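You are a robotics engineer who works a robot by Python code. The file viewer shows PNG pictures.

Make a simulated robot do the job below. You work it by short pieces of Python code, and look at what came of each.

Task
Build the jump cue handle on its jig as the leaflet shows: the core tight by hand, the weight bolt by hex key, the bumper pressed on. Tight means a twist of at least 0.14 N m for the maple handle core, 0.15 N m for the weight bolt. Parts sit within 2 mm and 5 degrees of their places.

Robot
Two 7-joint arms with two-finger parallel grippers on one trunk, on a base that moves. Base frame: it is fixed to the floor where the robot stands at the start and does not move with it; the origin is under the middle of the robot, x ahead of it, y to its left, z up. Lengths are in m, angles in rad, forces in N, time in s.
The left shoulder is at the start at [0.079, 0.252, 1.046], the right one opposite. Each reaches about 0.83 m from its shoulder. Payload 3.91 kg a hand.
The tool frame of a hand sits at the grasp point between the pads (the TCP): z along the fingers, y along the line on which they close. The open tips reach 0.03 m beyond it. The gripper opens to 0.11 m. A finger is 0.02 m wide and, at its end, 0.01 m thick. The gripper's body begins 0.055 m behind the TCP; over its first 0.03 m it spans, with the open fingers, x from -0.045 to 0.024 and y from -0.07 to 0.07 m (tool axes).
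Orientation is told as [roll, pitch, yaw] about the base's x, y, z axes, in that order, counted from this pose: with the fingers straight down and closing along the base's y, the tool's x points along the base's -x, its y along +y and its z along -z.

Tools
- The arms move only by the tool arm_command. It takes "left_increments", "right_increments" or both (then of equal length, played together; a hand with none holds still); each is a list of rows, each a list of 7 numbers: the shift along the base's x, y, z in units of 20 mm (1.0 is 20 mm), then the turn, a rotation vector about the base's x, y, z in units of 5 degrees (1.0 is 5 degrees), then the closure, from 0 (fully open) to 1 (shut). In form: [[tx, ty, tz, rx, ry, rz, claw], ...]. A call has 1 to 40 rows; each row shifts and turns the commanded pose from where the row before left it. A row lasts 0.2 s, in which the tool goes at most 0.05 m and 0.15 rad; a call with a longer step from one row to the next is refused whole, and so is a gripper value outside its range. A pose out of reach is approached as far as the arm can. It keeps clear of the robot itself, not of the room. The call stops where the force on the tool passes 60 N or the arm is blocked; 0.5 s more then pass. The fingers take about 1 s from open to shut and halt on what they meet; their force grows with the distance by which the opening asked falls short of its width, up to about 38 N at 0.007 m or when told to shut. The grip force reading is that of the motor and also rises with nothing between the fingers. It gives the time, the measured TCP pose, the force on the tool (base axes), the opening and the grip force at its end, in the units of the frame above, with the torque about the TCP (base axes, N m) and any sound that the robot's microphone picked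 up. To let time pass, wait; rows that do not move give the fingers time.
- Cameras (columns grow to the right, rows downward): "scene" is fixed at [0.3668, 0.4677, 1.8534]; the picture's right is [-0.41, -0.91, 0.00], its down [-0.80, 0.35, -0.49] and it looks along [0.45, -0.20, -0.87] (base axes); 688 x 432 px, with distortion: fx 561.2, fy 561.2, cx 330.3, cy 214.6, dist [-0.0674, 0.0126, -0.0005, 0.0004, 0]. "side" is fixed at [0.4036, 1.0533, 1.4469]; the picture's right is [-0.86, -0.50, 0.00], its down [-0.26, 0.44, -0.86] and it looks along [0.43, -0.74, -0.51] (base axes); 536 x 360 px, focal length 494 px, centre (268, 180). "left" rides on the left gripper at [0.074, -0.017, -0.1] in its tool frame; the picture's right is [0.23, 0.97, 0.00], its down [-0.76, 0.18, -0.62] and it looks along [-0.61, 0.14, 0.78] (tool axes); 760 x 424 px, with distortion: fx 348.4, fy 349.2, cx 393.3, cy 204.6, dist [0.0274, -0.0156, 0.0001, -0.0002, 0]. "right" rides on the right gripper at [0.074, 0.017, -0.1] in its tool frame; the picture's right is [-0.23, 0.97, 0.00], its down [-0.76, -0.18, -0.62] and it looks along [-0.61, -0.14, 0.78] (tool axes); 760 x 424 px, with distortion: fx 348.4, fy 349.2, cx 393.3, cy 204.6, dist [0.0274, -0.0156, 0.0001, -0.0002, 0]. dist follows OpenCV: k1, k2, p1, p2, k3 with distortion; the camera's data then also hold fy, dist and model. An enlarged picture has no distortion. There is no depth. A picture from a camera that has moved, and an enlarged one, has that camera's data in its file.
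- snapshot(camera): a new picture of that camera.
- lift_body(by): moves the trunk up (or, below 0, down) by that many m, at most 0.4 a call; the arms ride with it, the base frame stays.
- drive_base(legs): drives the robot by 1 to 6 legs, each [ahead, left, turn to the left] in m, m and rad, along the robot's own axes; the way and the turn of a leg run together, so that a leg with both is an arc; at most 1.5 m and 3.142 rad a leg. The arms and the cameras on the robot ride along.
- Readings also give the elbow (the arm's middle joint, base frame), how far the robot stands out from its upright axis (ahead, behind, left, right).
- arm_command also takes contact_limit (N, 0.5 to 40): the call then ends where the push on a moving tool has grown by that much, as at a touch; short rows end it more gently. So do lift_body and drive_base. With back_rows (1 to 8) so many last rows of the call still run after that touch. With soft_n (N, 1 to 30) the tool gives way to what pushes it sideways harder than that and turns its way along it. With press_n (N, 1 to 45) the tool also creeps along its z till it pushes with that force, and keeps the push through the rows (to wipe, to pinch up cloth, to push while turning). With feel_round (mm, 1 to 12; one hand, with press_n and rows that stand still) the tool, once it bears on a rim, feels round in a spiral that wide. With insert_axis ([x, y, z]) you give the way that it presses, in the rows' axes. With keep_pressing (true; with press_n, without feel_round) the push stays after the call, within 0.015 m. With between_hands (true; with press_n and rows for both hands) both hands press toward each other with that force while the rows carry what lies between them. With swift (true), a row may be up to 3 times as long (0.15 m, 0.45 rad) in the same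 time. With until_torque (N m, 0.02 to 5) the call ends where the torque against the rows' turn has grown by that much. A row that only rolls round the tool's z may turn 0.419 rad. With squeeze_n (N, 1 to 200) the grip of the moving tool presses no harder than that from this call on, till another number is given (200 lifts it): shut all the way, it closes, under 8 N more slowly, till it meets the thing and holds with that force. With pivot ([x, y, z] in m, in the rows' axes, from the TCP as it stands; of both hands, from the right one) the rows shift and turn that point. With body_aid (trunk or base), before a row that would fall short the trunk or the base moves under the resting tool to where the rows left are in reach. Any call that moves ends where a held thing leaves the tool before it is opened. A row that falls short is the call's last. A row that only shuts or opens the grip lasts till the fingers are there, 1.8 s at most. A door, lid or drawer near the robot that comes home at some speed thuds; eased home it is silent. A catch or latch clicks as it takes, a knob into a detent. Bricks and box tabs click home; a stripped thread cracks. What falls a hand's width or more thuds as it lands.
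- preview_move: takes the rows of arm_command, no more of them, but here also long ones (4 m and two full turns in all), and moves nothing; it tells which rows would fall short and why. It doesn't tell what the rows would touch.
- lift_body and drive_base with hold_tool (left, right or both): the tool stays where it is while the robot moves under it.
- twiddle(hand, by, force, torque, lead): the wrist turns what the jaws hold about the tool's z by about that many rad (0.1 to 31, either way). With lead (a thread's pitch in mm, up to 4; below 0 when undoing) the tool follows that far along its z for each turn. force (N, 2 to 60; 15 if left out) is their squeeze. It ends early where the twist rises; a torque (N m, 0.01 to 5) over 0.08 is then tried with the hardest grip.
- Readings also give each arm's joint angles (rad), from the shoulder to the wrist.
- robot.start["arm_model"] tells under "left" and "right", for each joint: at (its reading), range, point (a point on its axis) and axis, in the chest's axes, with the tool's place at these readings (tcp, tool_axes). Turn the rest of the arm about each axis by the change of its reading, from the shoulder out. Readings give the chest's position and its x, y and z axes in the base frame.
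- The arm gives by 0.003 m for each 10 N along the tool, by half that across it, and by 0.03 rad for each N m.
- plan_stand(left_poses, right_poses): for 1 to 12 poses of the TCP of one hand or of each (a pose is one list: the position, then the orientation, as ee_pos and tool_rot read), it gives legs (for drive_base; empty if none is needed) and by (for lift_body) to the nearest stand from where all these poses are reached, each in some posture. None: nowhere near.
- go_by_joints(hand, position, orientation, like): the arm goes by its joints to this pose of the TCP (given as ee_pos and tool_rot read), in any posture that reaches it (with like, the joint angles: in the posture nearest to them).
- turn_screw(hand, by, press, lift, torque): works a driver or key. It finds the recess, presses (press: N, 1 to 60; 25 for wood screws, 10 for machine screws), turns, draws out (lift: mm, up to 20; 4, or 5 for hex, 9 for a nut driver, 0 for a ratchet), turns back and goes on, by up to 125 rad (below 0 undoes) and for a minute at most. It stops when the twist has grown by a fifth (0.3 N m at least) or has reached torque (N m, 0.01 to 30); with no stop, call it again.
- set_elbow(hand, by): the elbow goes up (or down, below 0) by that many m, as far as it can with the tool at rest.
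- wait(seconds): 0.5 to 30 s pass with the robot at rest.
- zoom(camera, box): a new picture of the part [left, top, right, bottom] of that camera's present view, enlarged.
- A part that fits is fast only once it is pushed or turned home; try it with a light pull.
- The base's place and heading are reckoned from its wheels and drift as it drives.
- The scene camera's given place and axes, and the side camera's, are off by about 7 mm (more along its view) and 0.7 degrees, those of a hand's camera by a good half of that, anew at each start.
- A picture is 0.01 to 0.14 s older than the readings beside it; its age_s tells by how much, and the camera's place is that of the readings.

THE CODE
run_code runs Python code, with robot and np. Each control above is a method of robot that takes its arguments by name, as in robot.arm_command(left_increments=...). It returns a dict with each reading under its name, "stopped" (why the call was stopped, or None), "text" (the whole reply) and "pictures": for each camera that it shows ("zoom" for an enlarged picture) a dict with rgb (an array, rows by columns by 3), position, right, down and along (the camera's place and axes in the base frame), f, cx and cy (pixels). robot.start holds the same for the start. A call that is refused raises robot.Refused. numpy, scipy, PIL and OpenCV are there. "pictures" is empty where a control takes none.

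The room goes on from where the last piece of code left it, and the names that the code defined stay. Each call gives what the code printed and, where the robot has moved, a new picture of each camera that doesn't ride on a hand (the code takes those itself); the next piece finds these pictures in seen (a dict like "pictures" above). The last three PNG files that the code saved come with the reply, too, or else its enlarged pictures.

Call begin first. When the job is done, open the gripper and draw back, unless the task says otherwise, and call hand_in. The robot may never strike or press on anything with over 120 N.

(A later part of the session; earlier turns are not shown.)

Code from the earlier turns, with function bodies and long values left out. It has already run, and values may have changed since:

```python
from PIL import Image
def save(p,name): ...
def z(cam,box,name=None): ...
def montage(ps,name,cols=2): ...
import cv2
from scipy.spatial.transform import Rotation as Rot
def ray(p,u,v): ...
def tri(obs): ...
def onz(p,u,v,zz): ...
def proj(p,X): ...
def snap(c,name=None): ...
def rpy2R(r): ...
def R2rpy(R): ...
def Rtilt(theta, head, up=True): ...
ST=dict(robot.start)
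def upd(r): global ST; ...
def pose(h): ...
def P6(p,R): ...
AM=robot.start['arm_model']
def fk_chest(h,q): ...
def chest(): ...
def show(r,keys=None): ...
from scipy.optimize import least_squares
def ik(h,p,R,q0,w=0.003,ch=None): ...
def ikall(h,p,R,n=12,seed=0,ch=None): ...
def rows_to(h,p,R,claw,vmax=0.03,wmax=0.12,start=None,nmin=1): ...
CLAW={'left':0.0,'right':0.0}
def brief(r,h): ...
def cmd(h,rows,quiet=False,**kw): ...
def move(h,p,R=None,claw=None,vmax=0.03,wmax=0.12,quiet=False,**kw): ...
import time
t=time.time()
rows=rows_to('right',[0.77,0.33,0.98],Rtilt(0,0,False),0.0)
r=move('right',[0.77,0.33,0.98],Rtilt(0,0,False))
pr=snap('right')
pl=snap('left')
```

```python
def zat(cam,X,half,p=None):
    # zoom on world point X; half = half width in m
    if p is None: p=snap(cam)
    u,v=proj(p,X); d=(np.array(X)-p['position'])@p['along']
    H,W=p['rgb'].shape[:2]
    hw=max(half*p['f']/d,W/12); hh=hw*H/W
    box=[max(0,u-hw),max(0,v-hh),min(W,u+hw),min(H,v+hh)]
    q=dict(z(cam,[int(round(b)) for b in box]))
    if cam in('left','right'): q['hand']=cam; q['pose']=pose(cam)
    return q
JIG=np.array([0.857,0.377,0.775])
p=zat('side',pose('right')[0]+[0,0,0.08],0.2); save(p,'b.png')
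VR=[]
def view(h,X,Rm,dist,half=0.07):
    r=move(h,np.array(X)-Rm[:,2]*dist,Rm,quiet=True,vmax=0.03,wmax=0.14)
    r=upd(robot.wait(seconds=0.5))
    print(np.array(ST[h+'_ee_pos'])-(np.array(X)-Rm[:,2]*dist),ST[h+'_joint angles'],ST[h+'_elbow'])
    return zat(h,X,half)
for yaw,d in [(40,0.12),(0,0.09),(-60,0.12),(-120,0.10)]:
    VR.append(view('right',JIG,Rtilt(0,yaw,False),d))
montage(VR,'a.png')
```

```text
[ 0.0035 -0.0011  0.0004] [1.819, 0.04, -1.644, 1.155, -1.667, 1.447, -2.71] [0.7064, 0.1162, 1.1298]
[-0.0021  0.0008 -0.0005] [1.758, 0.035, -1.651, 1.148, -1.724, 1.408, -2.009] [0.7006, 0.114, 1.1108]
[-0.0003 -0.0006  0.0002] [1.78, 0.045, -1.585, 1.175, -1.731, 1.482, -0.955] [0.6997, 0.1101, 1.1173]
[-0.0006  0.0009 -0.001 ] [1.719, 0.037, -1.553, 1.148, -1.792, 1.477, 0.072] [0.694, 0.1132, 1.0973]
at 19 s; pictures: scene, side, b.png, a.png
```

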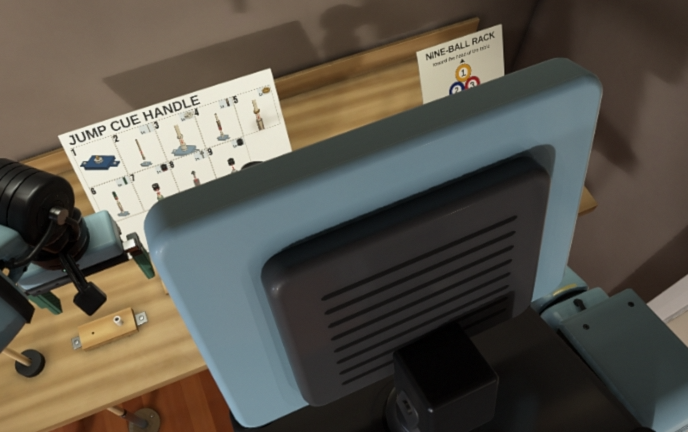

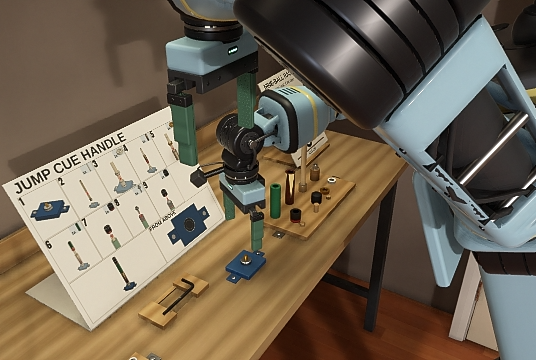

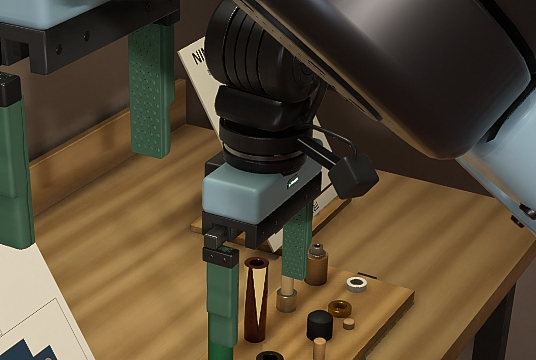

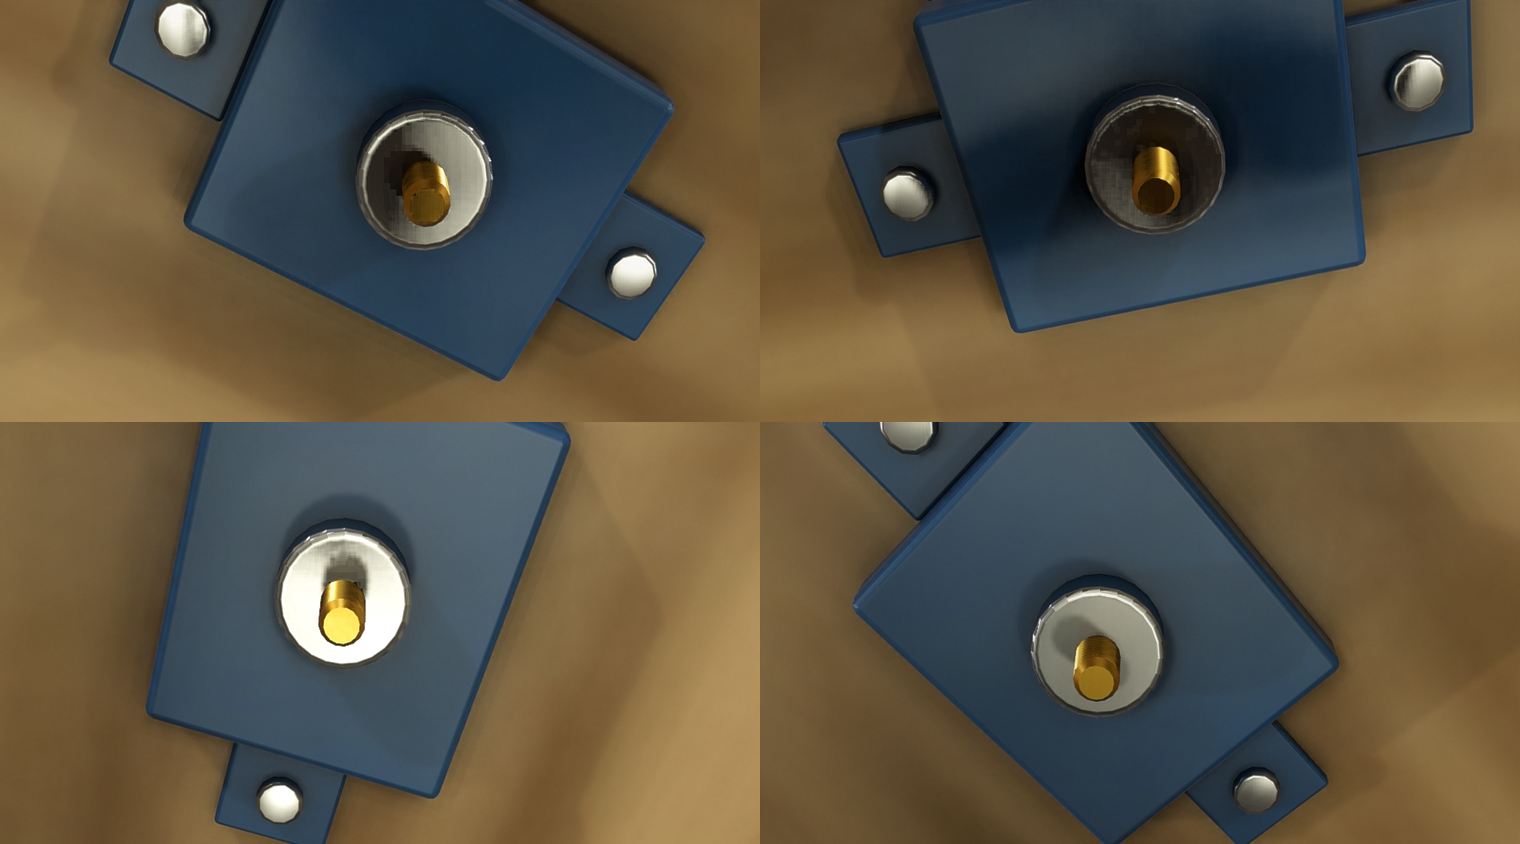

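```python
VR.append(view('right',JIG,Rtilt(0,0),0.10,0.085))
VR.append(view('right',JIG,Rtilt(35,40),0.10,0.085))
VR.append(view('right',JIG,Rtilt(55,30),0.10,0.085))
VR.append(view('right',JIG,Rtilt(45,0),0.16,0.085))
montage(VR[4:],'a.png')
print(ST['text'])
```

```text
[ 0.0015  0.0006 -0.0002] [1.686, 0.03, -1.491, 1.136, -1.848, 1.52, 1.103] [0.6956, 0.1195, 1.0891]
[-0.0022 -0.0013  0.0011] [1.606, 0.475, -1.662, 1.876, -2.431, 1.012, 0.916] [0.6639, -0.0303, 1.0659]
[0.011  0.0009 0.0106] [1.475, 0.513, -1.679, 1.97, -2.857, 1.018, 1.192] [0.6394, -0.04, 1.0312]
[0.0002 0.0011 0.001 ] [1.688, 0.119, -1.845, 1.99, -2.677, 1.71, 1.946] [0.6952, 0.0852, 1.0799]
t: 27.3
left_ee_pos: [0.72, 0.6239, 1.2163]
left_tool_rot: [0.0, 0.001, 0.002]
left_force: [0.3, 0.2, 0.3]
left_mean force: [0.06, -0.13, -0.48]
left_ft_torque: [-0.03, -0.01, -0.01]
left_width: 0.11
left_finger_force: 0.0
left_joint angles: [0.024, 2.361, 0.737, 1.923, -0.817, 1.506, -2.375]
left_elbow: [0.4818, 0.8187, 1.4068]
right_ee_pos: [0.7441, 0.3781, 0.8891]
right_tool_rot: [0.0, 0.787, -3.138]
right_force: [0.1, 0.3, -0.4]
right_mean force: [-0.13, -0.11, -0.05]
right_ft_torque: [-0.02, -0.01, 0.01]
right_width: 0.11
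right_finger_force: 0.1
right_joint angles: [1.688, 0.119, -1.845, 1.99, -2.677, 1.71, 1.946]
right_elbow: [0.6952, 0.0852, 1.0799]
trunk travel left (down, up): [-0.438, 0.076]
robot x, y, heading: [0.3221, 0.3468, 0.005]
stands out: [0.452, 0.28, 0.552, 0.333]
chest position: [0.354, 0.3485, 1.1865]
chest axes: [[0.9251, 0.0014, -0.3797], [-0.0015, 1.0, 0.0], [0.3797, 0.0006, 0.9251]]
at 27 s; pictures: scene, side, a.png
```

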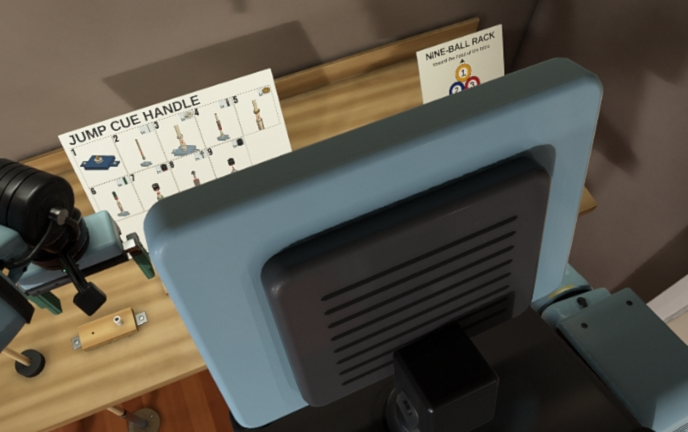

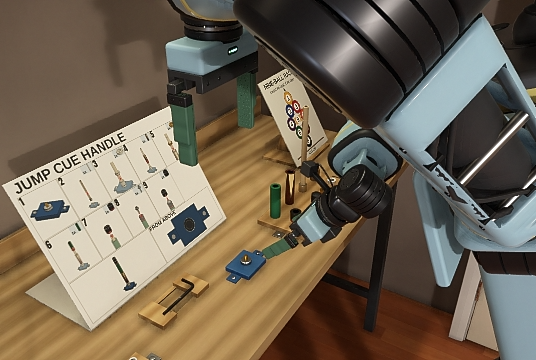

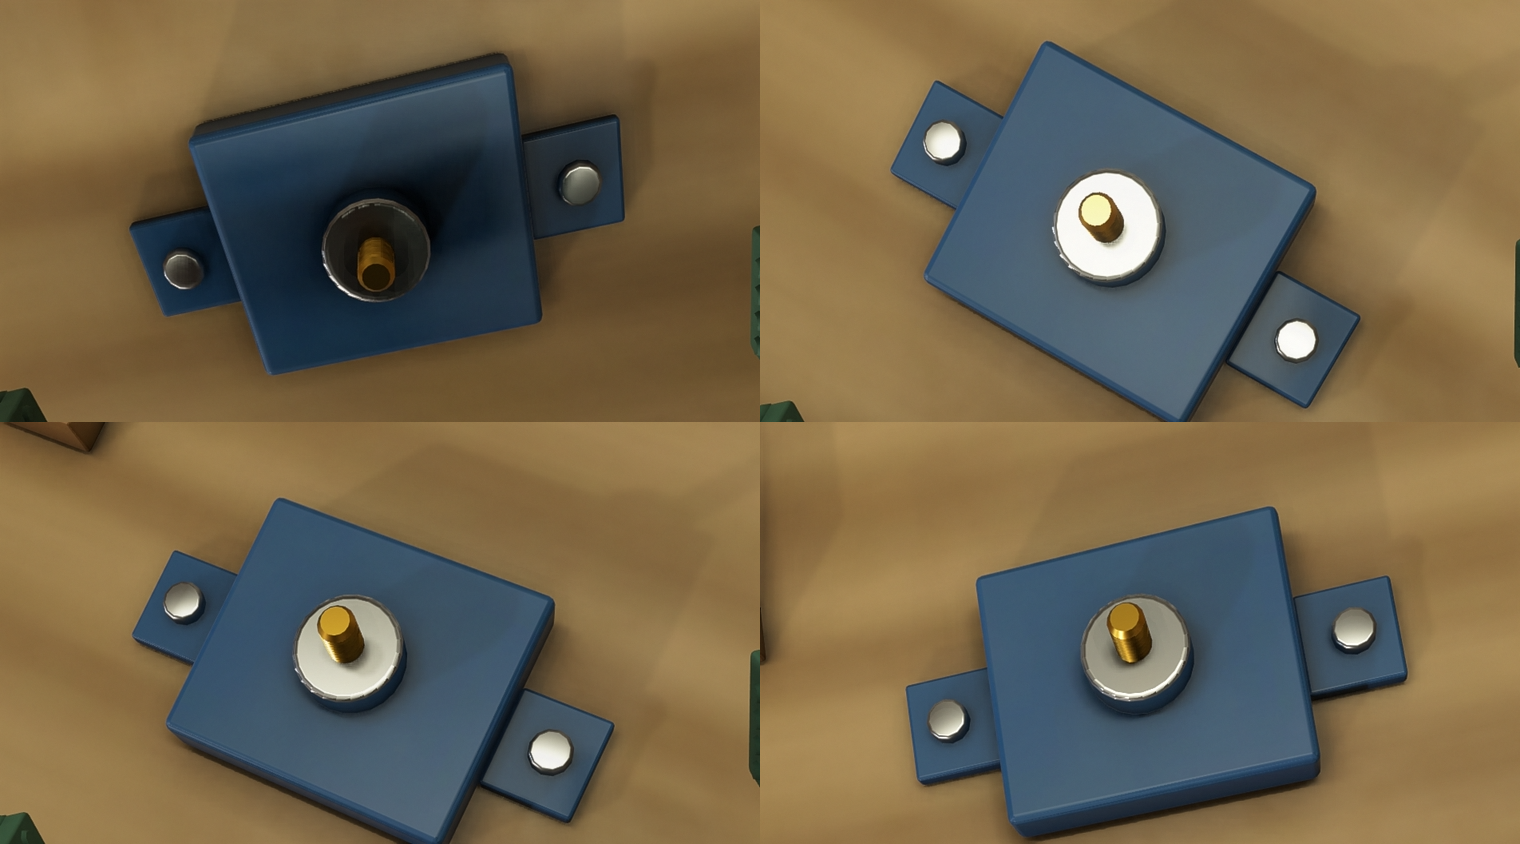

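```python
obsR=[(0,'pin',427,207),(0,'R',183,29),(0,'L',632,273),(1,'pin',397,195),(1,'R',147,195),(1,'L',657,81),
(2,'pin',341,203),(2,'R',280,380),(3,'pin',337,261),(3,'R',497,369),(4,'pin',376,275),(4,'L',182,270),(4,'R',580,183),
(5,'pin',336,210),(5,'L',183,143),(5,'R',537,341),(6,'pin',335,198),(6,'L',182,179),(6,'R',550,329),(7,'pin',366,193),(7,'L',187,297),(7,'R',594,206)]
CAL={'left':np.zeros(6),'right':np.zeros(6)}
def corr(p,cal=None):
    if 'hand' not in p or p.get('corrected'): return p
    if cal is None: cal=CAL[p['hand']]
    R=p['pose'][1]; q=dict(p); dR=R@Rot.from_rotvec(cal[3:]).as_matrix()@R.T
    q['position']=np.array(p['position'])+R@cal[:3]
    for k in('right','down','along'): q[k]=dR@np.array(p[k])
    q['corrected']=True
    return q
def bundle(V,obs,X0,fixed={}):
    names=[n for n in X0 if n not in fixed]
    def f(x):
        X={n:x[6+3*i:9+3*i] for i,n in enumerate(names)}; X.update(fixed)
        cs={i:corr(V[i],x[:6]) for i in set(o[0] for o in obs)}
        res=[]
        for i,n,u,v in obs:
            d=(X[n]-cs[i]['position'])@cs[i]['along']
            res+=list((proj(cs[i],X[n])-[u,v])*d/cs[i]['f']*1000)
        return np.r_[res,x[:3]/0.004*0.3,x[3:6]/0.007*0.3]
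    s=least_squares(f,np.r_[np.zeros(6),np.concatenate([X0[n] for n in names]) if names else []],x_scale=0.001)
    cov=np.linalg.inv(s.jac.T@s.jac)*0.3**2
    return s.x[:6],{n:s.x[6+3*i:9+3*i] for i,n in enumerate(names)},s.fun[:-6].reshape(-1,2),np.sqrt(np.diag(cov))
cal,X,res,sg=bundle(VR,obsR,{'pin':[0.857,0.377,0.787],'L':[0.857,0.424,0.763],'R':[0.857,0.329,0.763]})
print(cal,X,sg*1000); 
for o,r_ in zip(obsR,res): print(o[:2],r_.round(2))
for p in VR:
    R=p['pose'][1]; print(R.T@(p['position']-p['pose'][0]),R.T@p['along'],p['f'])
```

```text
[-0.0025  0.0004  0.0049  0.0096  0.001  -0.0043] {'pin': array([0.8491, 0.3805, 0.7921]), 'L': array([0.849 , 0.4274, 0.7663]), 'R': array([0.8488, 0.3336, 0.7662])} [1.2279 0.6593 1.91   2.4822 3.2285 5.7512 0.1504 0.123  0.3566 0.3286 0.5057 0.4142 0.2935 0.4461 0.3231]
(0, 'pin') [ 0.   -0.61]
(0, 'R') [ 0.02 -0.68]
(0, 'L') [ 0.68 -0.18]
(1, 'pin') [-0.71  0.32]
(1, 'R') [-0.06 -0.01]
(1, 'L') [-0.11  0.17]
(2, 'pin') [0.55 0.44]
(2, 'R') [0.66 0.25]
(3, 'pin') [-0.35 -0.29]
(3, 'R') [0.07 0.08]
(4, 'pin') [-0.3   0.24]
(4, 'L') [ 0.49 -0.13]
(4, 'R') [0.09 0.17]
(5, 'pin') [-0.05  0.25]
(5, 'L') [-0.05  0.06]
(5, 'R') [-0.22  0.02]
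(6, 'pin') [ 0.43 -0.14]
(6, 'L') [ 0.64 -0.19]
(6, 'R') [ 0.39 -0.24]
(7, 'pin') [-0.89  0.26]
(7, 'L') [-0.65  0.01]
(7, 'R') [-0.62  0.2 ]
[ 0.0735  0.0166 -0.1001] [-0.6061 -0.1424  0.7825] 1186.2
[ 0.0738  0.0166 -0.1007] [-0.6072 -0.142   0.7818] 1073.0
[ 0.0733  0.0166 -0.0995] [-0.6059 -0.1417  0.7829] 1186.2
[ 0.0728  0.0169 -0.0997] [-0.6079 -0.1414  0.7813] 1102.4
[ 0.0732  0.0175 -0.1006] [-0.6072 -0.1416  0.7819] 914.6
[ 0.0733  0.0175 -0.0992] [-0.6064 -0.1406  0.7828] 914.0
[ 0.0742  0.0166 -0.1004] [-0.6082 -0.1422  0.7809] 913.8
[ 0.073   0.0181 -0.0983] [-0.6066 -0.1405  0.7824] 1121.8
at 27 s; pictures: none, as the robot has not moved
```

```python
CAL['right']=cal.copy(); PIN=X['pin'].copy(); JL=X['L'].copy(); JR=X['R'].copy()
def fkw(h,q):
    c,C=chest(); p,R,pts=fk_chest(h,q); return c+C@p,C@R,[c+C@x for x in pts]
r=move('right',[0.72,0.15,1.10],Rtilt(65,35))
q=np.array(ST['right_joint angles']); print(q,ST['right_elbow'])
p,R=pose('right')
for o in ikall('right',p,R,16): print(*o)
def hsnap(h):
    p=dict(snap(h)); p['hand']=h; p['pose']=pose(h); return p
def mark(p,Xs,name=None,col=(255,0,0),s=5,im=None):
    if im is None: im=np.ascontiguousarray(np.asarray(p['rgb']).astype('uint8')).copy()
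    q=corr(p)
    for X_ in Xs:
        u,v=proj(q,X_)
        if abs(u)<5000 and abs(v)<5000: cv2.drawMarker(im,(int(round(u)),int(round(v))),col,cv2.MARKER_CROSS,2*s,1)
    if name: Image.fromarray(im).save(name)
    return im
pp,R=pose('right')
ims=[]
for sy in(-1,1):
    q_=zat('right',pp+R@[0,sy*0.055,0.02],0.04)
    ims.append(mark(q_,[pp+R@[sx*0.01,sy*0.055,zz] for sx in(-1,1) for zz in (0.03,0.0)]+[pp+R@[0.01,sy*0.065,0.03]]))
montage(ims,'a.png')
```

```text
right t 29.0 stop None pos [0.7348 0.2668 0.9911] rpy [-0.051  0.948 -2.884] F [0.2, 0.0, -0.9] T [-0.03, 0.07, 0.01] w 0.11 ff 0.1
   >> right hand out of reach, approached as far as the arm can: row 6 (row 6: joint 4 at its end (1 is at the shoulder); short by 0.019 m and 0.035 rad)
   >> right joints allow a turn about the tool's z of: [1.571, -5.585]
[ 2.058  0.595 -1.998  2.508 -2.791  1.44   1.862] [0.6662, -0.0659, 1.196]
0.01 [ 0.95  0.48 -0.93  2.5   0.11 -1.69 -2.26] [ 0.55 -0.03  0.93]
0.01 [ 1.32  0.64 -1.29  2.5   0.23 -1.63 -1.89] [ 0.61 -0.08  1.02]
0.01 [ 0.63  0.18 -0.64  2.5  -0.06 -1.7  -2.72] [0.48 0.06 0.86]
0.01 [ 1.03  0.52 -1.    2.5   0.14 -1.68 -2.17] [ 0.56 -0.05  0.95]
0.01 [ 0.98  0.5  -0.96  2.5   0.12 -1.69 -2.23] [ 0.56 -0.04  0.94]
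0.0 [ 1.55  0.67 -1.51  2.5  -2.86  1.58  1.44] [ 0.63 -0.09  1.07]
0.0 [ 0.32 -0.4  -0.38  2.5   2.86  1.58 -0.26] [0.38 0.24 0.88]
0.0 [ 1.55  0.67 -1.51  2.5  -2.86  1.58  1.44] [ 0.63 -0.09  1.07]
0.0 [ 1.55  0.67 -1.51  2.5  -2.86  1.58  1.44] [ 0.63 -0.09  1.07]
0.0 [ 1.55  0.67 -1.51  2.5  -2.86  1.58  1.44] [ 0.63 -0.09  1.07]
0.0 [ 0.32 -0.4  -0.38  2.5   2.86  1.58 -0.26] [0.38 0.24 0.88]
0.0 [ 0.37 -0.29 -0.41  2.5  -0.24 -1.62  3.  ] [0.39 0.2  0.86]
at 29 s; pictures: scene, side, a.png
```

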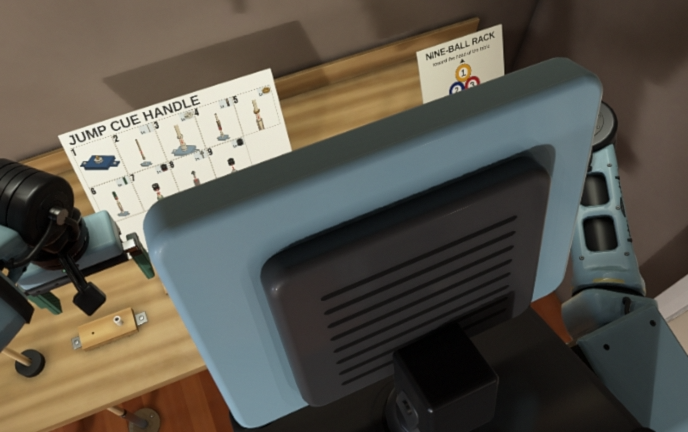

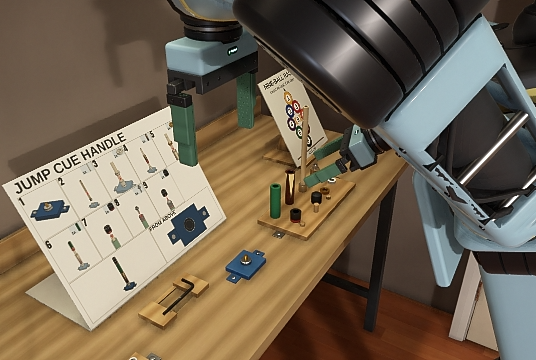

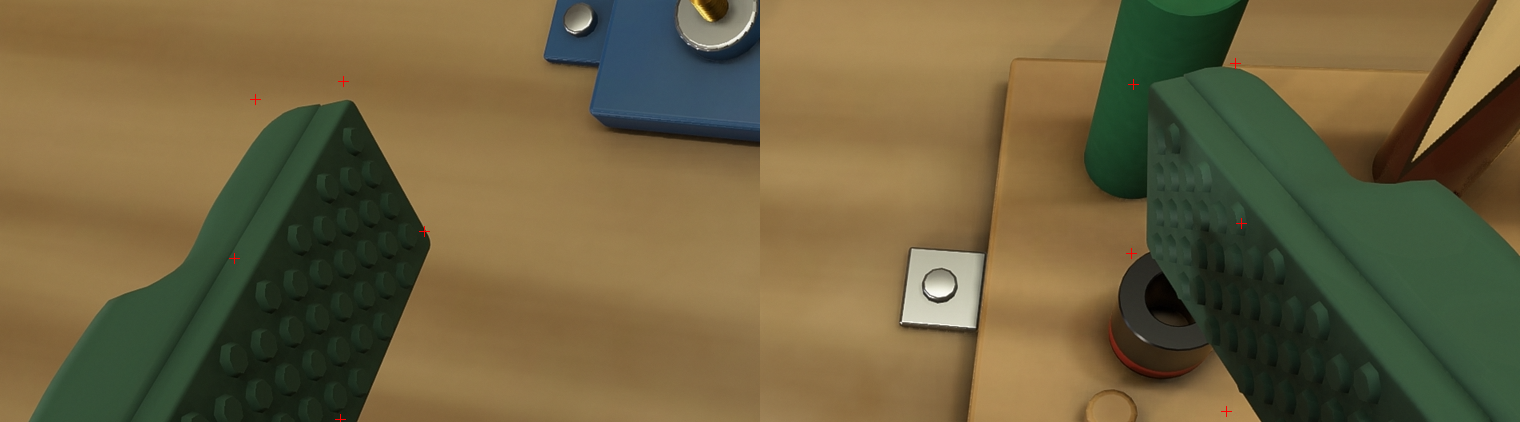

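```python
def grip(h,c,n=1,**kw):
    return cmd(h,[[0,0,0,0,0,0,c]]*n,**kw)
NOM={}
def toolcam(p):
    # same picture with the camera expressed in the tool frame
    h=p['hand']; pos,Rc=NOM[h]; cal=CAL[h]; dR=Rot.from_rotvec(cal[3:]).as_matrix()
    q=dict(p); q['position']=pos+cal[:3]; q['right'],q['down'],q['along']=(dR@Rc).T; q['corrected']=True
    return q
def nomfrom(V):
    pos=np.mean([p['pose'][1].T@(p['position']-p['pose'][0]) for p in V],0)
    Rc=Rot.from_matrix([p['pose'][1].T@np.array([p['right'],p['down'],p['along']]).T for p in V]).mean().as_matrix()
    return pos,Rc
NOM['right']=nomfrom(VR); print(NOM)
def ztool(h,Xt,half):
    p=hsnap(h); pp,R=pose(h); return zat(h,pp+R@np.array(Xt),half,p)
FV=[]
for c_ in (0.55,0.9):
    grip('right',c_,2); q_=ztool('right',[0,0,0.025],0.042); q_['w']=ST['right_width']; FV.append(q_)
for sy in(-1,1):
    grip('right',0.0,1,quiet=True); q_=ztool('right',[0,sy*0.055,0.025],0.03); q_['w']=ST['right_width']; FV.append(q_)
montage(FV,'a.png')
q0=np.array(ST['right_joint angles'])
for q1 in ([1.7,0.45,-1.3,1.7,-2.0,0.5,1.2],[1.7,0.45,-1.3,1.7,0.5,-0.6,-1.5],[1.9,0.5,-1.5,1.9,-2.3,0.6,1.2]):
    p,R,pts=fkw('right',q1); print(p,R[:,2],pts[3],pts[5])
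```

```text
{'right': (array([ 0.0734,  0.0171, -0.0998]), array([[-0.227 , -0.7617, -0.6069],
       [ 0.9739, -0.1774, -0.1416],
       [ 0.0001, -0.6232,  0.782 ]]))}
right t 30.1 stop None pos [0.7346 0.2664 0.9908] rpy [-0.052  0.951 -2.883] F [0.0, 0.4, -0.6] T [-0.03, 0.0, -0.03] w 0.0495 ff 0.1
   >> right joints allow a turn about the tool's z of: [1.571, -5.585]
right t 31.1 stop None pos [0.7346 0.2664 0.9908] rpy [-0.052  0.951 -2.883] F [0.4, 0.2, 2.1] T [0.02, -0.03, -0.01] w 0.0105 ff 0.1
   >> right joints allow a turn about the tool's z of: [1.571, -5.585]
[0.8974 0.4111 1.0976] [ 0.4381  0.8462 -0.3035] [ 0.6769 -0.0218  1.1065] [0.8142 0.2504 1.1553]
[0.9501 0.3766 1.1142] [ 0.7156  0.6643 -0.2162] [ 0.6769 -0.0218  1.1065] [0.8141 0.2504 1.1553]
[0.8564 0.4079 1.1056] [ 0.5008  0.7743 -0.387 ] [ 0.6791 -0.0363  1.1627] [0.7612 0.2608 1.1791]
at 33 s; pictures: scene, side, a.png
```

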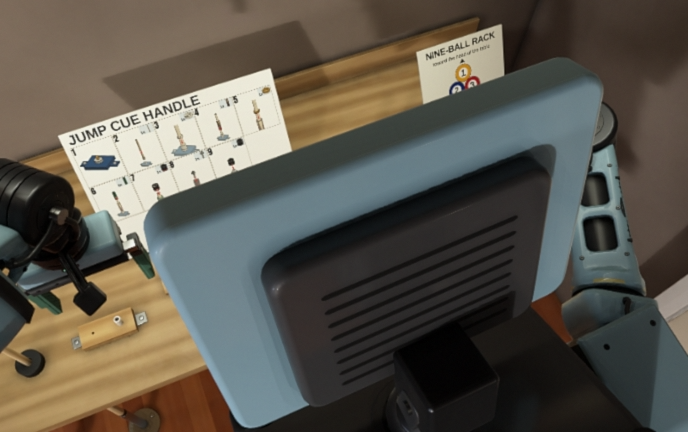

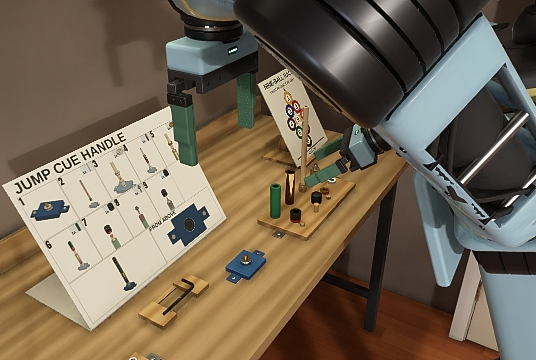

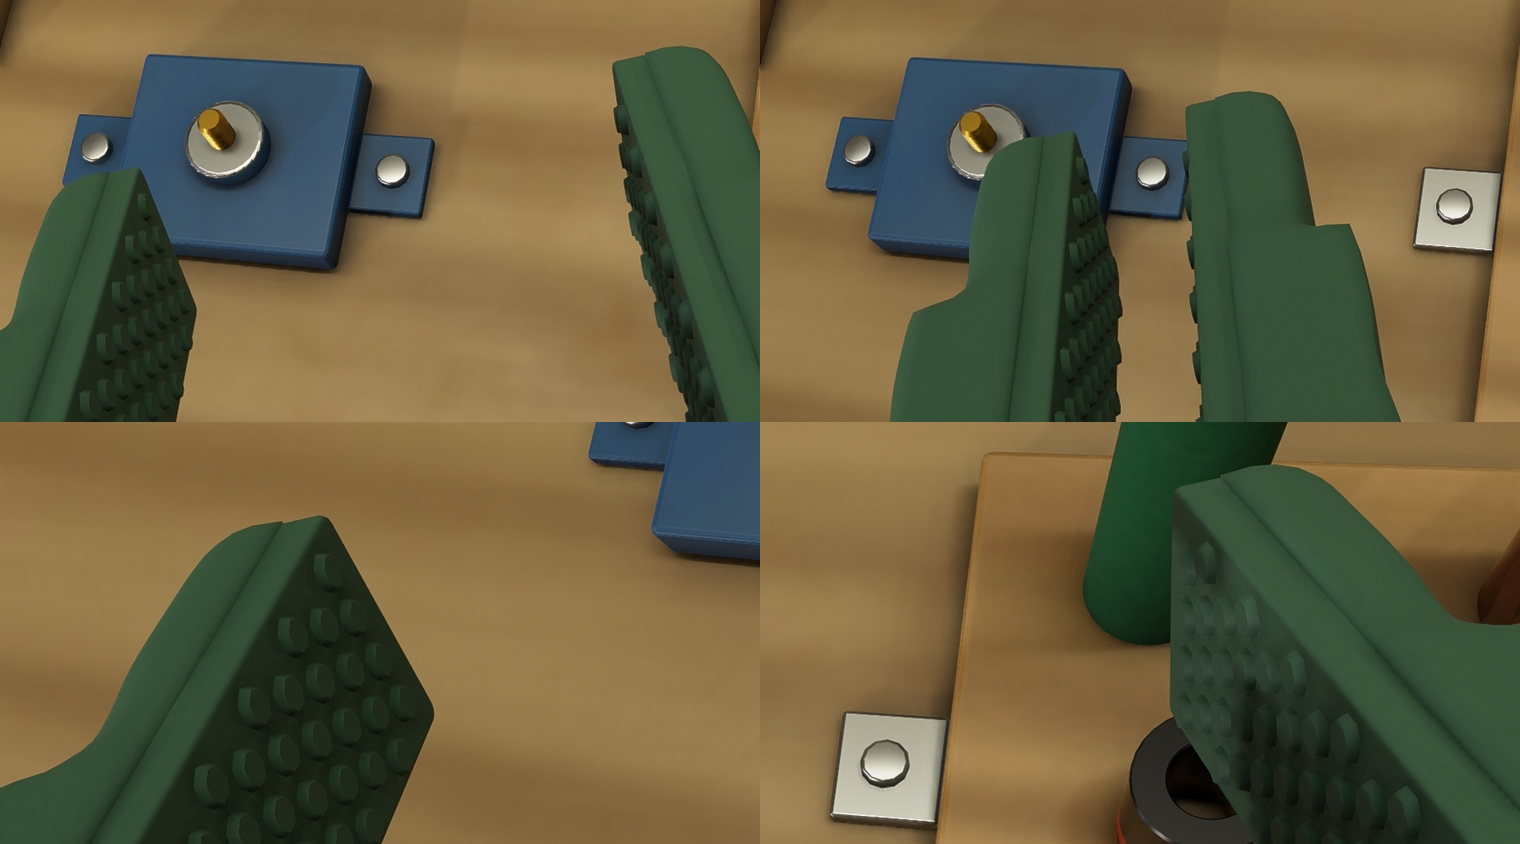

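```python
fobsR=[(0,1,-1,140,167),(0,-1,-1,197,310),(0,1,1,612,62),(1,1,-1,315,132),(1,1,1,426,106),(2,1,-1,327,92),(2,-1,-1,435,292),(3,1,1,413,66),(3,-1,1,411,294)]
FV[1]['w']=0.011
def bundle2(h,V,obs,X0,FV,fobs,fixed={},fprior=([0.01,0.0005,0.03],[0.001,0.001,0.001])):
    names=[n for n in X0 if n not in fixed]
    def f(x):
        X={n:x[9+3*i:12+3*i] for i,n in enumerate(names)}; X.update(fixed)
        cs={i:corr(V[i],x[:6]) for i in set(o[0] for o in obs)}
        res=[]
        for i,n,u,v in obs:
            d=(X[n]-cs[i]['position'])@cs[i]['along']
            res+=list((proj(cs[i],X[n])-[u,v])*d/cs[i]['f']*1000/0.6)
        old=CAL[h]; CAL[h]=x[:6]
        for i,sx,sy,u,v in fobs:
            c_=toolcam(FV[i]); Xf=np.array([sx*x[6],sy*(FV[i]['w']/2+x[7]),x[8]])
            d=(Xf-c_['position'])@c_['along']
            res+=list((proj(c_,Xf)-[u,v])*d/c_['f']*1000/0.2)
        CAL[h]=old
        return np.r_[res,x[:3]/0.004,x[3:6]/0.007,(x[6:9]-fprior[0])/fprior[1]]
    s=least_squares(f,np.r_[np.zeros(6),fprior[0],np.concatenate([X0[n] for n in names]) if names else []],x_scale=0.001)
    cov=np.linalg.inv(s.jac.T@s.jac)
    return s.x[:6],s.x[6:9],{n:s.x[9+3*i:12+3*i] for i,n in enumerate(names)},s.fun[:-9].reshape(-1,2),np.sqrt(np.diag(cov))
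cal,fg,X,res,sg=bundle2('right',VR,obsR,{'pin':PIN,'L':JL,'R':JR},FV,fobsR)
print(cal,fg,X,sg*1000); print(res.round(1).T)
CAL['right']=cal.copy(); PIN=X['pin'].copy(); JL=X['L'].copy(); JR=X['R'].copy()
def goj(h,q=None,p=None,R=None):
    if p is None: p,R,_=fkw(h,q)
    kw={} if q is None else dict(like=[float(x) for x in q])
    r=upd(robot.go_by_joints(hand=h,position=[float(x) for x in p],orientation=[float(x) for x in R2rpy(R)],**kw)); brief(r,h); print(ST[h+'_joint angles'],ST[h+'_elbow']); return r
goj('right',[1.9,0.5,-1.5,1.9,-2.3,0.5,1.2])
```

```text
[-0.0028 -0.001   0.0051 -0.0004  0.0009  0.0062] [0.0098 0.0006 0.0297] {'pin': array([0.849 , 0.3805, 0.7923]), 'L': array([0.8497, 0.4273, 0.7665]), 'R': array([0.8482, 0.3338, 0.7662])} [0.4776 0.3485 0.9512 1.7678 2.8728 1.8938 0.0871 0.1304 0.6828 0.2409 0.2205 0.586  0.3057 0.3995 0.8041 0.2495 0.2919 0.6444]
[[ 0.4  0.   0.8 -0.4  0.2  0.1  1.1  0.7 -0.   0.1  0.2  0.9  0.2  0.2  0.1 -0.1  1.   1.4  1.1 -2.  -1.6 -1.7  0.1  0.6 -0.4 -0.8  0.1 -0.8  0.4  0.3 -0.3]
 [-1.2 -1.3 -0.4  0.4 -0.1  0.2  0.8  0.5 -0.3  0.1  0.6  0.1  0.3  0.4  0.1 -0.  -0.3 -0.3 -0.5  0.5  0.1  0.4 -0.4  0.5  0.6 -0.5  0.2 -0.2 -0.3  0.7 -0.6]]
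right t 34.9 stop None pos [0.8473 0.4188 1.1186] rpy [-0.928  1.015 -3.074] F [-0.9, 0.4, 0.2] T [-0.01, 0.0, -0.03] w 0.1099 ff 0.0
[1.92, 0.503, -1.515, 1.904, -2.311, 0.49, 1.222] [0.6785, -0.0371, 1.1641]
at 35 s; pictures: scene, side
```

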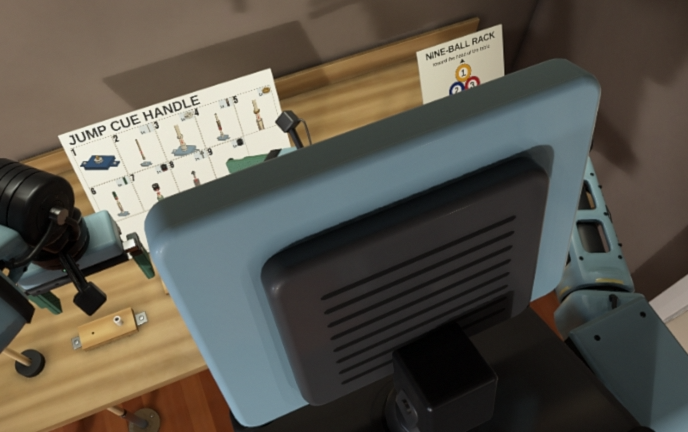

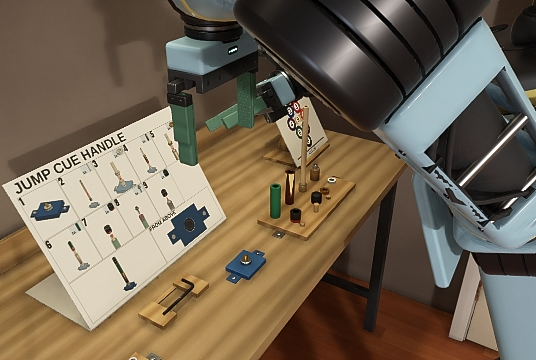

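```python
goj('right',[1.9,0.5,-1.5,1.9,0.84,-0.5,-1.94])
def prev(h,p,R):
    rows=rows_to(h,p,R,CLAW[h],0.05,0.15)
    return robot.preview_move(**{h+'_increments':rows[:40]})['text']
print(prev('right',[0.85,0.10,1.09],Rtilt(15,20)))
```

```text
right t 40.2 stop None pos [0.8474 0.4178 1.113 ] rpy [-0.925  1.012 -3.074] F [0.2, 0.7, 0.5] T [0.0, -0.05, -0.02] w 0.1099 ff 0.1
[1.894, 0.503, -1.503, 1.902, 0.831, -0.497, -1.934] [0.6793, -0.0396, 1.1601]
every row is in reach
at 40 s; pictures: scene, side
```

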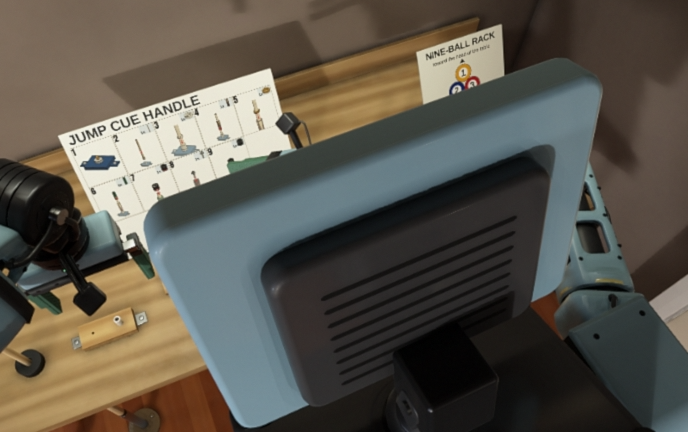

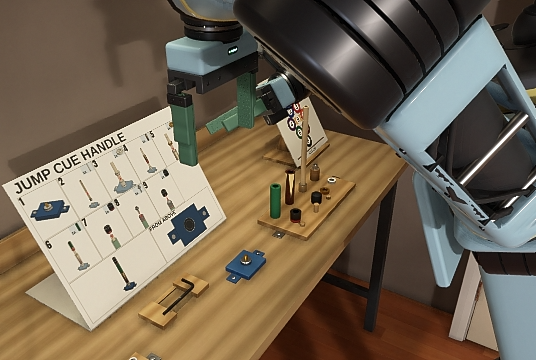

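```python
CT=np.array([0.885,0.051,0.998])
move('right',[0.86,0.2,1.10],Rtilt(20,20))
VC=[];VT=[]
for hd,tl in [(0,0),(-90,0),(-180,0)]:
    Rm=Rtilt(tl,hd)
    move('right',CT+[0,0,0.08],Rm,wmax=0.14); upd(robot.wait(seconds=0.5)); print(ST['right_joint angles'],ST['right_elbow'])
    p=hsnap('right'); VC.append(zat('right',CT,0.03,p)); VT.append(p)
montage(VC,'a.png'); montage(VT,'b.png')
```

```text
right t 43.1 stop None pos [0.8603 0.2013 1.0997] rpy [ 0.003  0.351 -2.793] F [-0.1, 0.4, 0.0] T [0.01, -0.03, -0.01] w 0.1099 ff 0.1
   >> right joints allow a turn about the tool's z of: [5.585, -0.524]
right t 45.5 stop None pos [0.8851 0.0483 1.0753] rpy [-0.003 -0.01  -3.141] F [-0.9, 0.5, -2.0] T [0.02, -0.03, -0.02] w 0.1099 ff 0.0
   >> right joints allow a turn about the tool's z of: [5.585, -0.524]
[2.313, 0.757, -1.847, 1.428, 1.829, -1.58, -2.505] [0.6201, -0.1117, 1.2603]
right t 48.9 stop None pos [0.8862 0.0505 1.077 ] rpy [0.004 0.002 1.574] F [0.8, 0.1, 0.1] T [0.0, -0.01, 0.02] w 0.1099 ff 0.1
   >> right joints allow a turn about the tool's z of: [4.014, -2.094]
[2.346, 0.74, -1.939, 1.426, 1.869, -1.525, -0.944] [0.6205, -0.1058, 1.2739]
right t 52.3 stop None pos [0.8843 0.0516 1.0771] rpy [-0.003  0.002 -0.005] F [-0.5, 0.3, 0.1] T [-0.01, 0.01, 0.04] w 0.1099 ff 0.2
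   >> right joints allow a turn about the tool's z of: [2.443, -3.665]
[2.452, 0.709, -2.093, 1.438, 1.962, -1.45, 0.613] [0.6182, -0.0992, 1.2909]
at 53 s; pictures: scene, side, a.png, b.png
```

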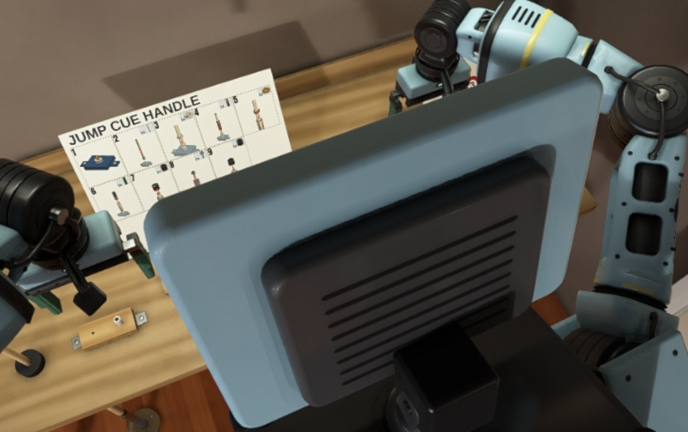

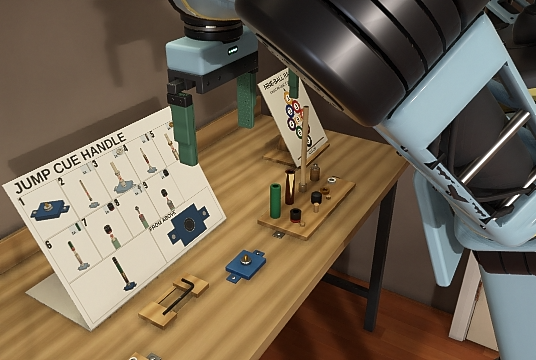

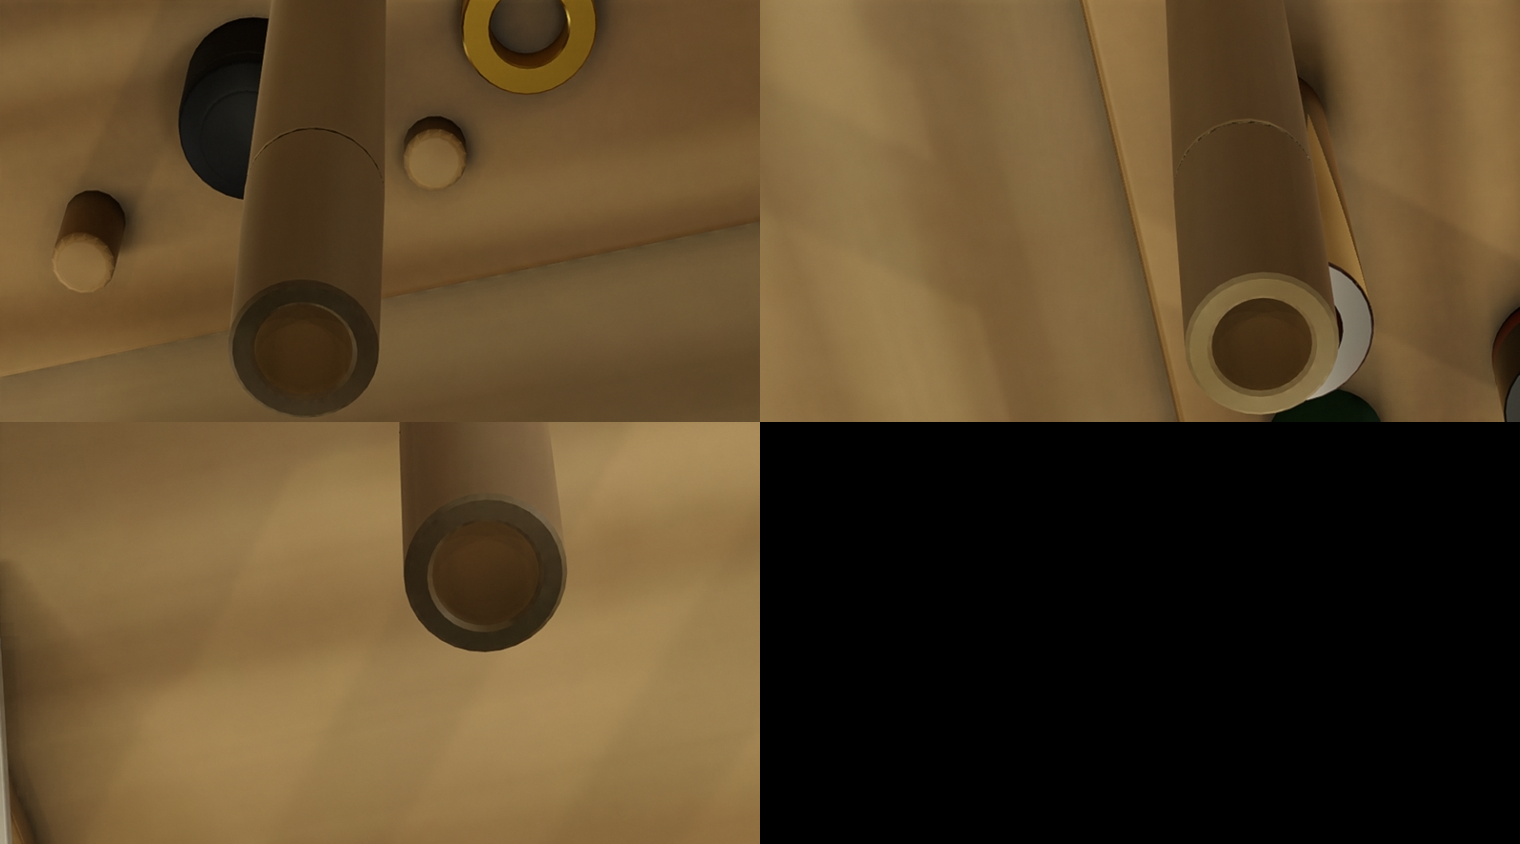

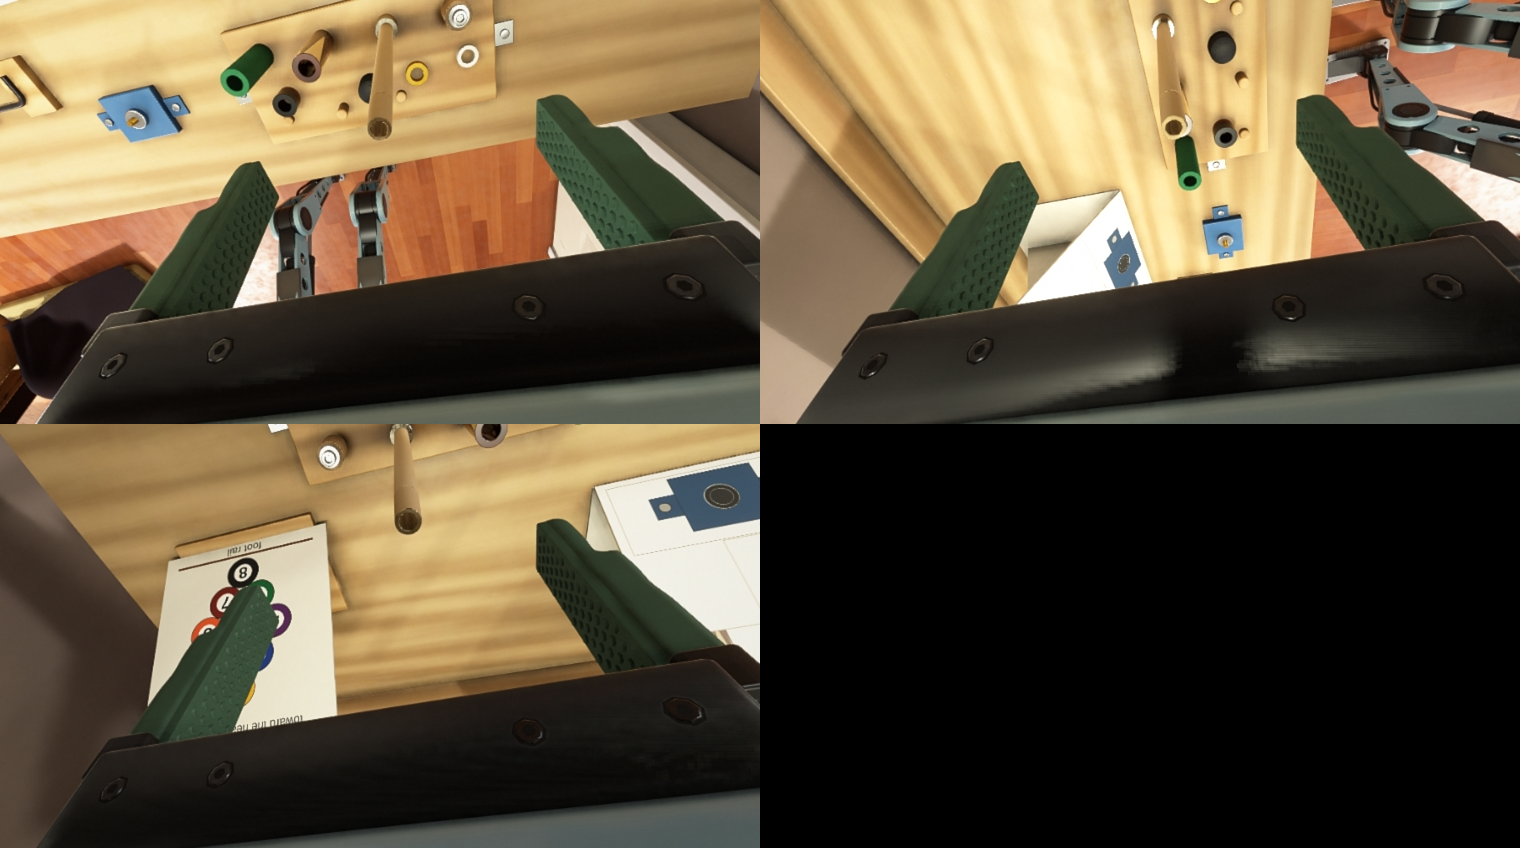

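```python
def ctri(obs): return tri([(corr(p),u,v) for p,u,v in obs])
CT,e=ctri([(VC[0],305,349),(VC[1],502,344),(VC[2],485,154)]); print(CT,e)
for p,wpx in zip(VC,(148,153,162)):
    q=corr(p); d=np.linalg.norm(CT-q['position']); da=(CT-q['position'])@q['along']; print('dia',wpx*da/q['f'])
def ortho(p,X,half=0.02,n=400,grid=0.005,circles=()):
    q=corr(p); X=np.array(X,float)
    a=np.linspace(half,-half,n)
    gx,gy=np.meshgrid(a,a,indexing='ij')  # row: x from + (top) to -, col: y from + (left) to -
    P=np.stack([X[0]+gx,X[1]+gy,np.full_like(gx,X[2])],-1).reshape(-1,3)
    d=P-q['position']; c=np.stack([d@q['right'],d@q['down'],d@q['along']],-1)
    if q.get('dist') is not None and np.any(q.get('dist')):
        K=np.array([[q['f'],0,q['cx']],[0,q.get('fy',q['f']),q['cy']],[0,0,1.]])
        uv=cv2.projectPoints(c,np.zeros(3),np.zeros(3),K,np.array(q['dist'],float))[0][:,0]
    else: uv=np.stack([q['cx']+q['f']*c[:,0]/c[:,2],q['cy']+q['f']*c[:,1]/c[:,2]],-1)
    uv=uv.reshape(n,n,2).astype('float32')
    im=cv2.remap(np.asarray(p['rgb']).astype('uint8'),uv[...,0],uv[...,1],cv2.INTER_CUBIC)
    cv2.drawMarker(im,(n//2,n//2),(255,0,0),cv2.MARKER_CROSS,16,1)
    for r_ in circles: cv2.circle(im,(n//2,n//2),int(round(r_/half*n/2)),(0,255,255),1)
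    return im
print(ctri([(VT[0],386,27),(VT[1],402,28),(VT[2],402,12)]))
print('green',ctri([(VT[0],234,82),(VT[1],430,180)]))
print('cap',ctri([(VT[0],284,104),(VT[1],466,136)]))
print('fore',ctri([(VT[0],306,68),(VT[2],491,7)]))
print('bolt',ctri([(VT[0],458,16),(VT[2],329,33)]))
print('pin',ctri([(VT[0],132,123),(VT[1],466,244)]))
print('brass',onz(corr(VT[0]),417,73,0.777),'white',onz(corr(VT[0]),468,56,0.777),'bumper',onz(corr(VT[1]),462,49,0.795))
p=zat('side',[0.885,0.05,0.88],0.2); save(p,'a.png')
```

```text
[0.878  0.0605 1.0092] [0.61, 0.57, 0.34]
dia 0.012821160449255567
dia 0.013011642877685662
dia 0.013038298953473814
(array([0.8794, 0.0607, 0.7888]), [0.93, 1.15, 1.25])
green (array([0.8798, 0.2025, 0.8536]), [0.62, 0.62])
cap (array([0.8286, 0.194 , 0.789 ]), [0.86, 0.86])
fore (array([0.8799, 0.13  , 0.8654]), [0.49, 0.49])
bolt (array([ 0.8774, -0.009 ,  0.8108]), [0.14, 0.14])
pin (array([0.8477, 0.378 , 0.7892]), [0.8, 0.8])
brass [0.8243 0.0383 0.777 ] white [ 0.8291 -0.0189  0.777 ] bumper [0.8228 0.0926 0.795 ]
at 53 s; pictures: a.png
```

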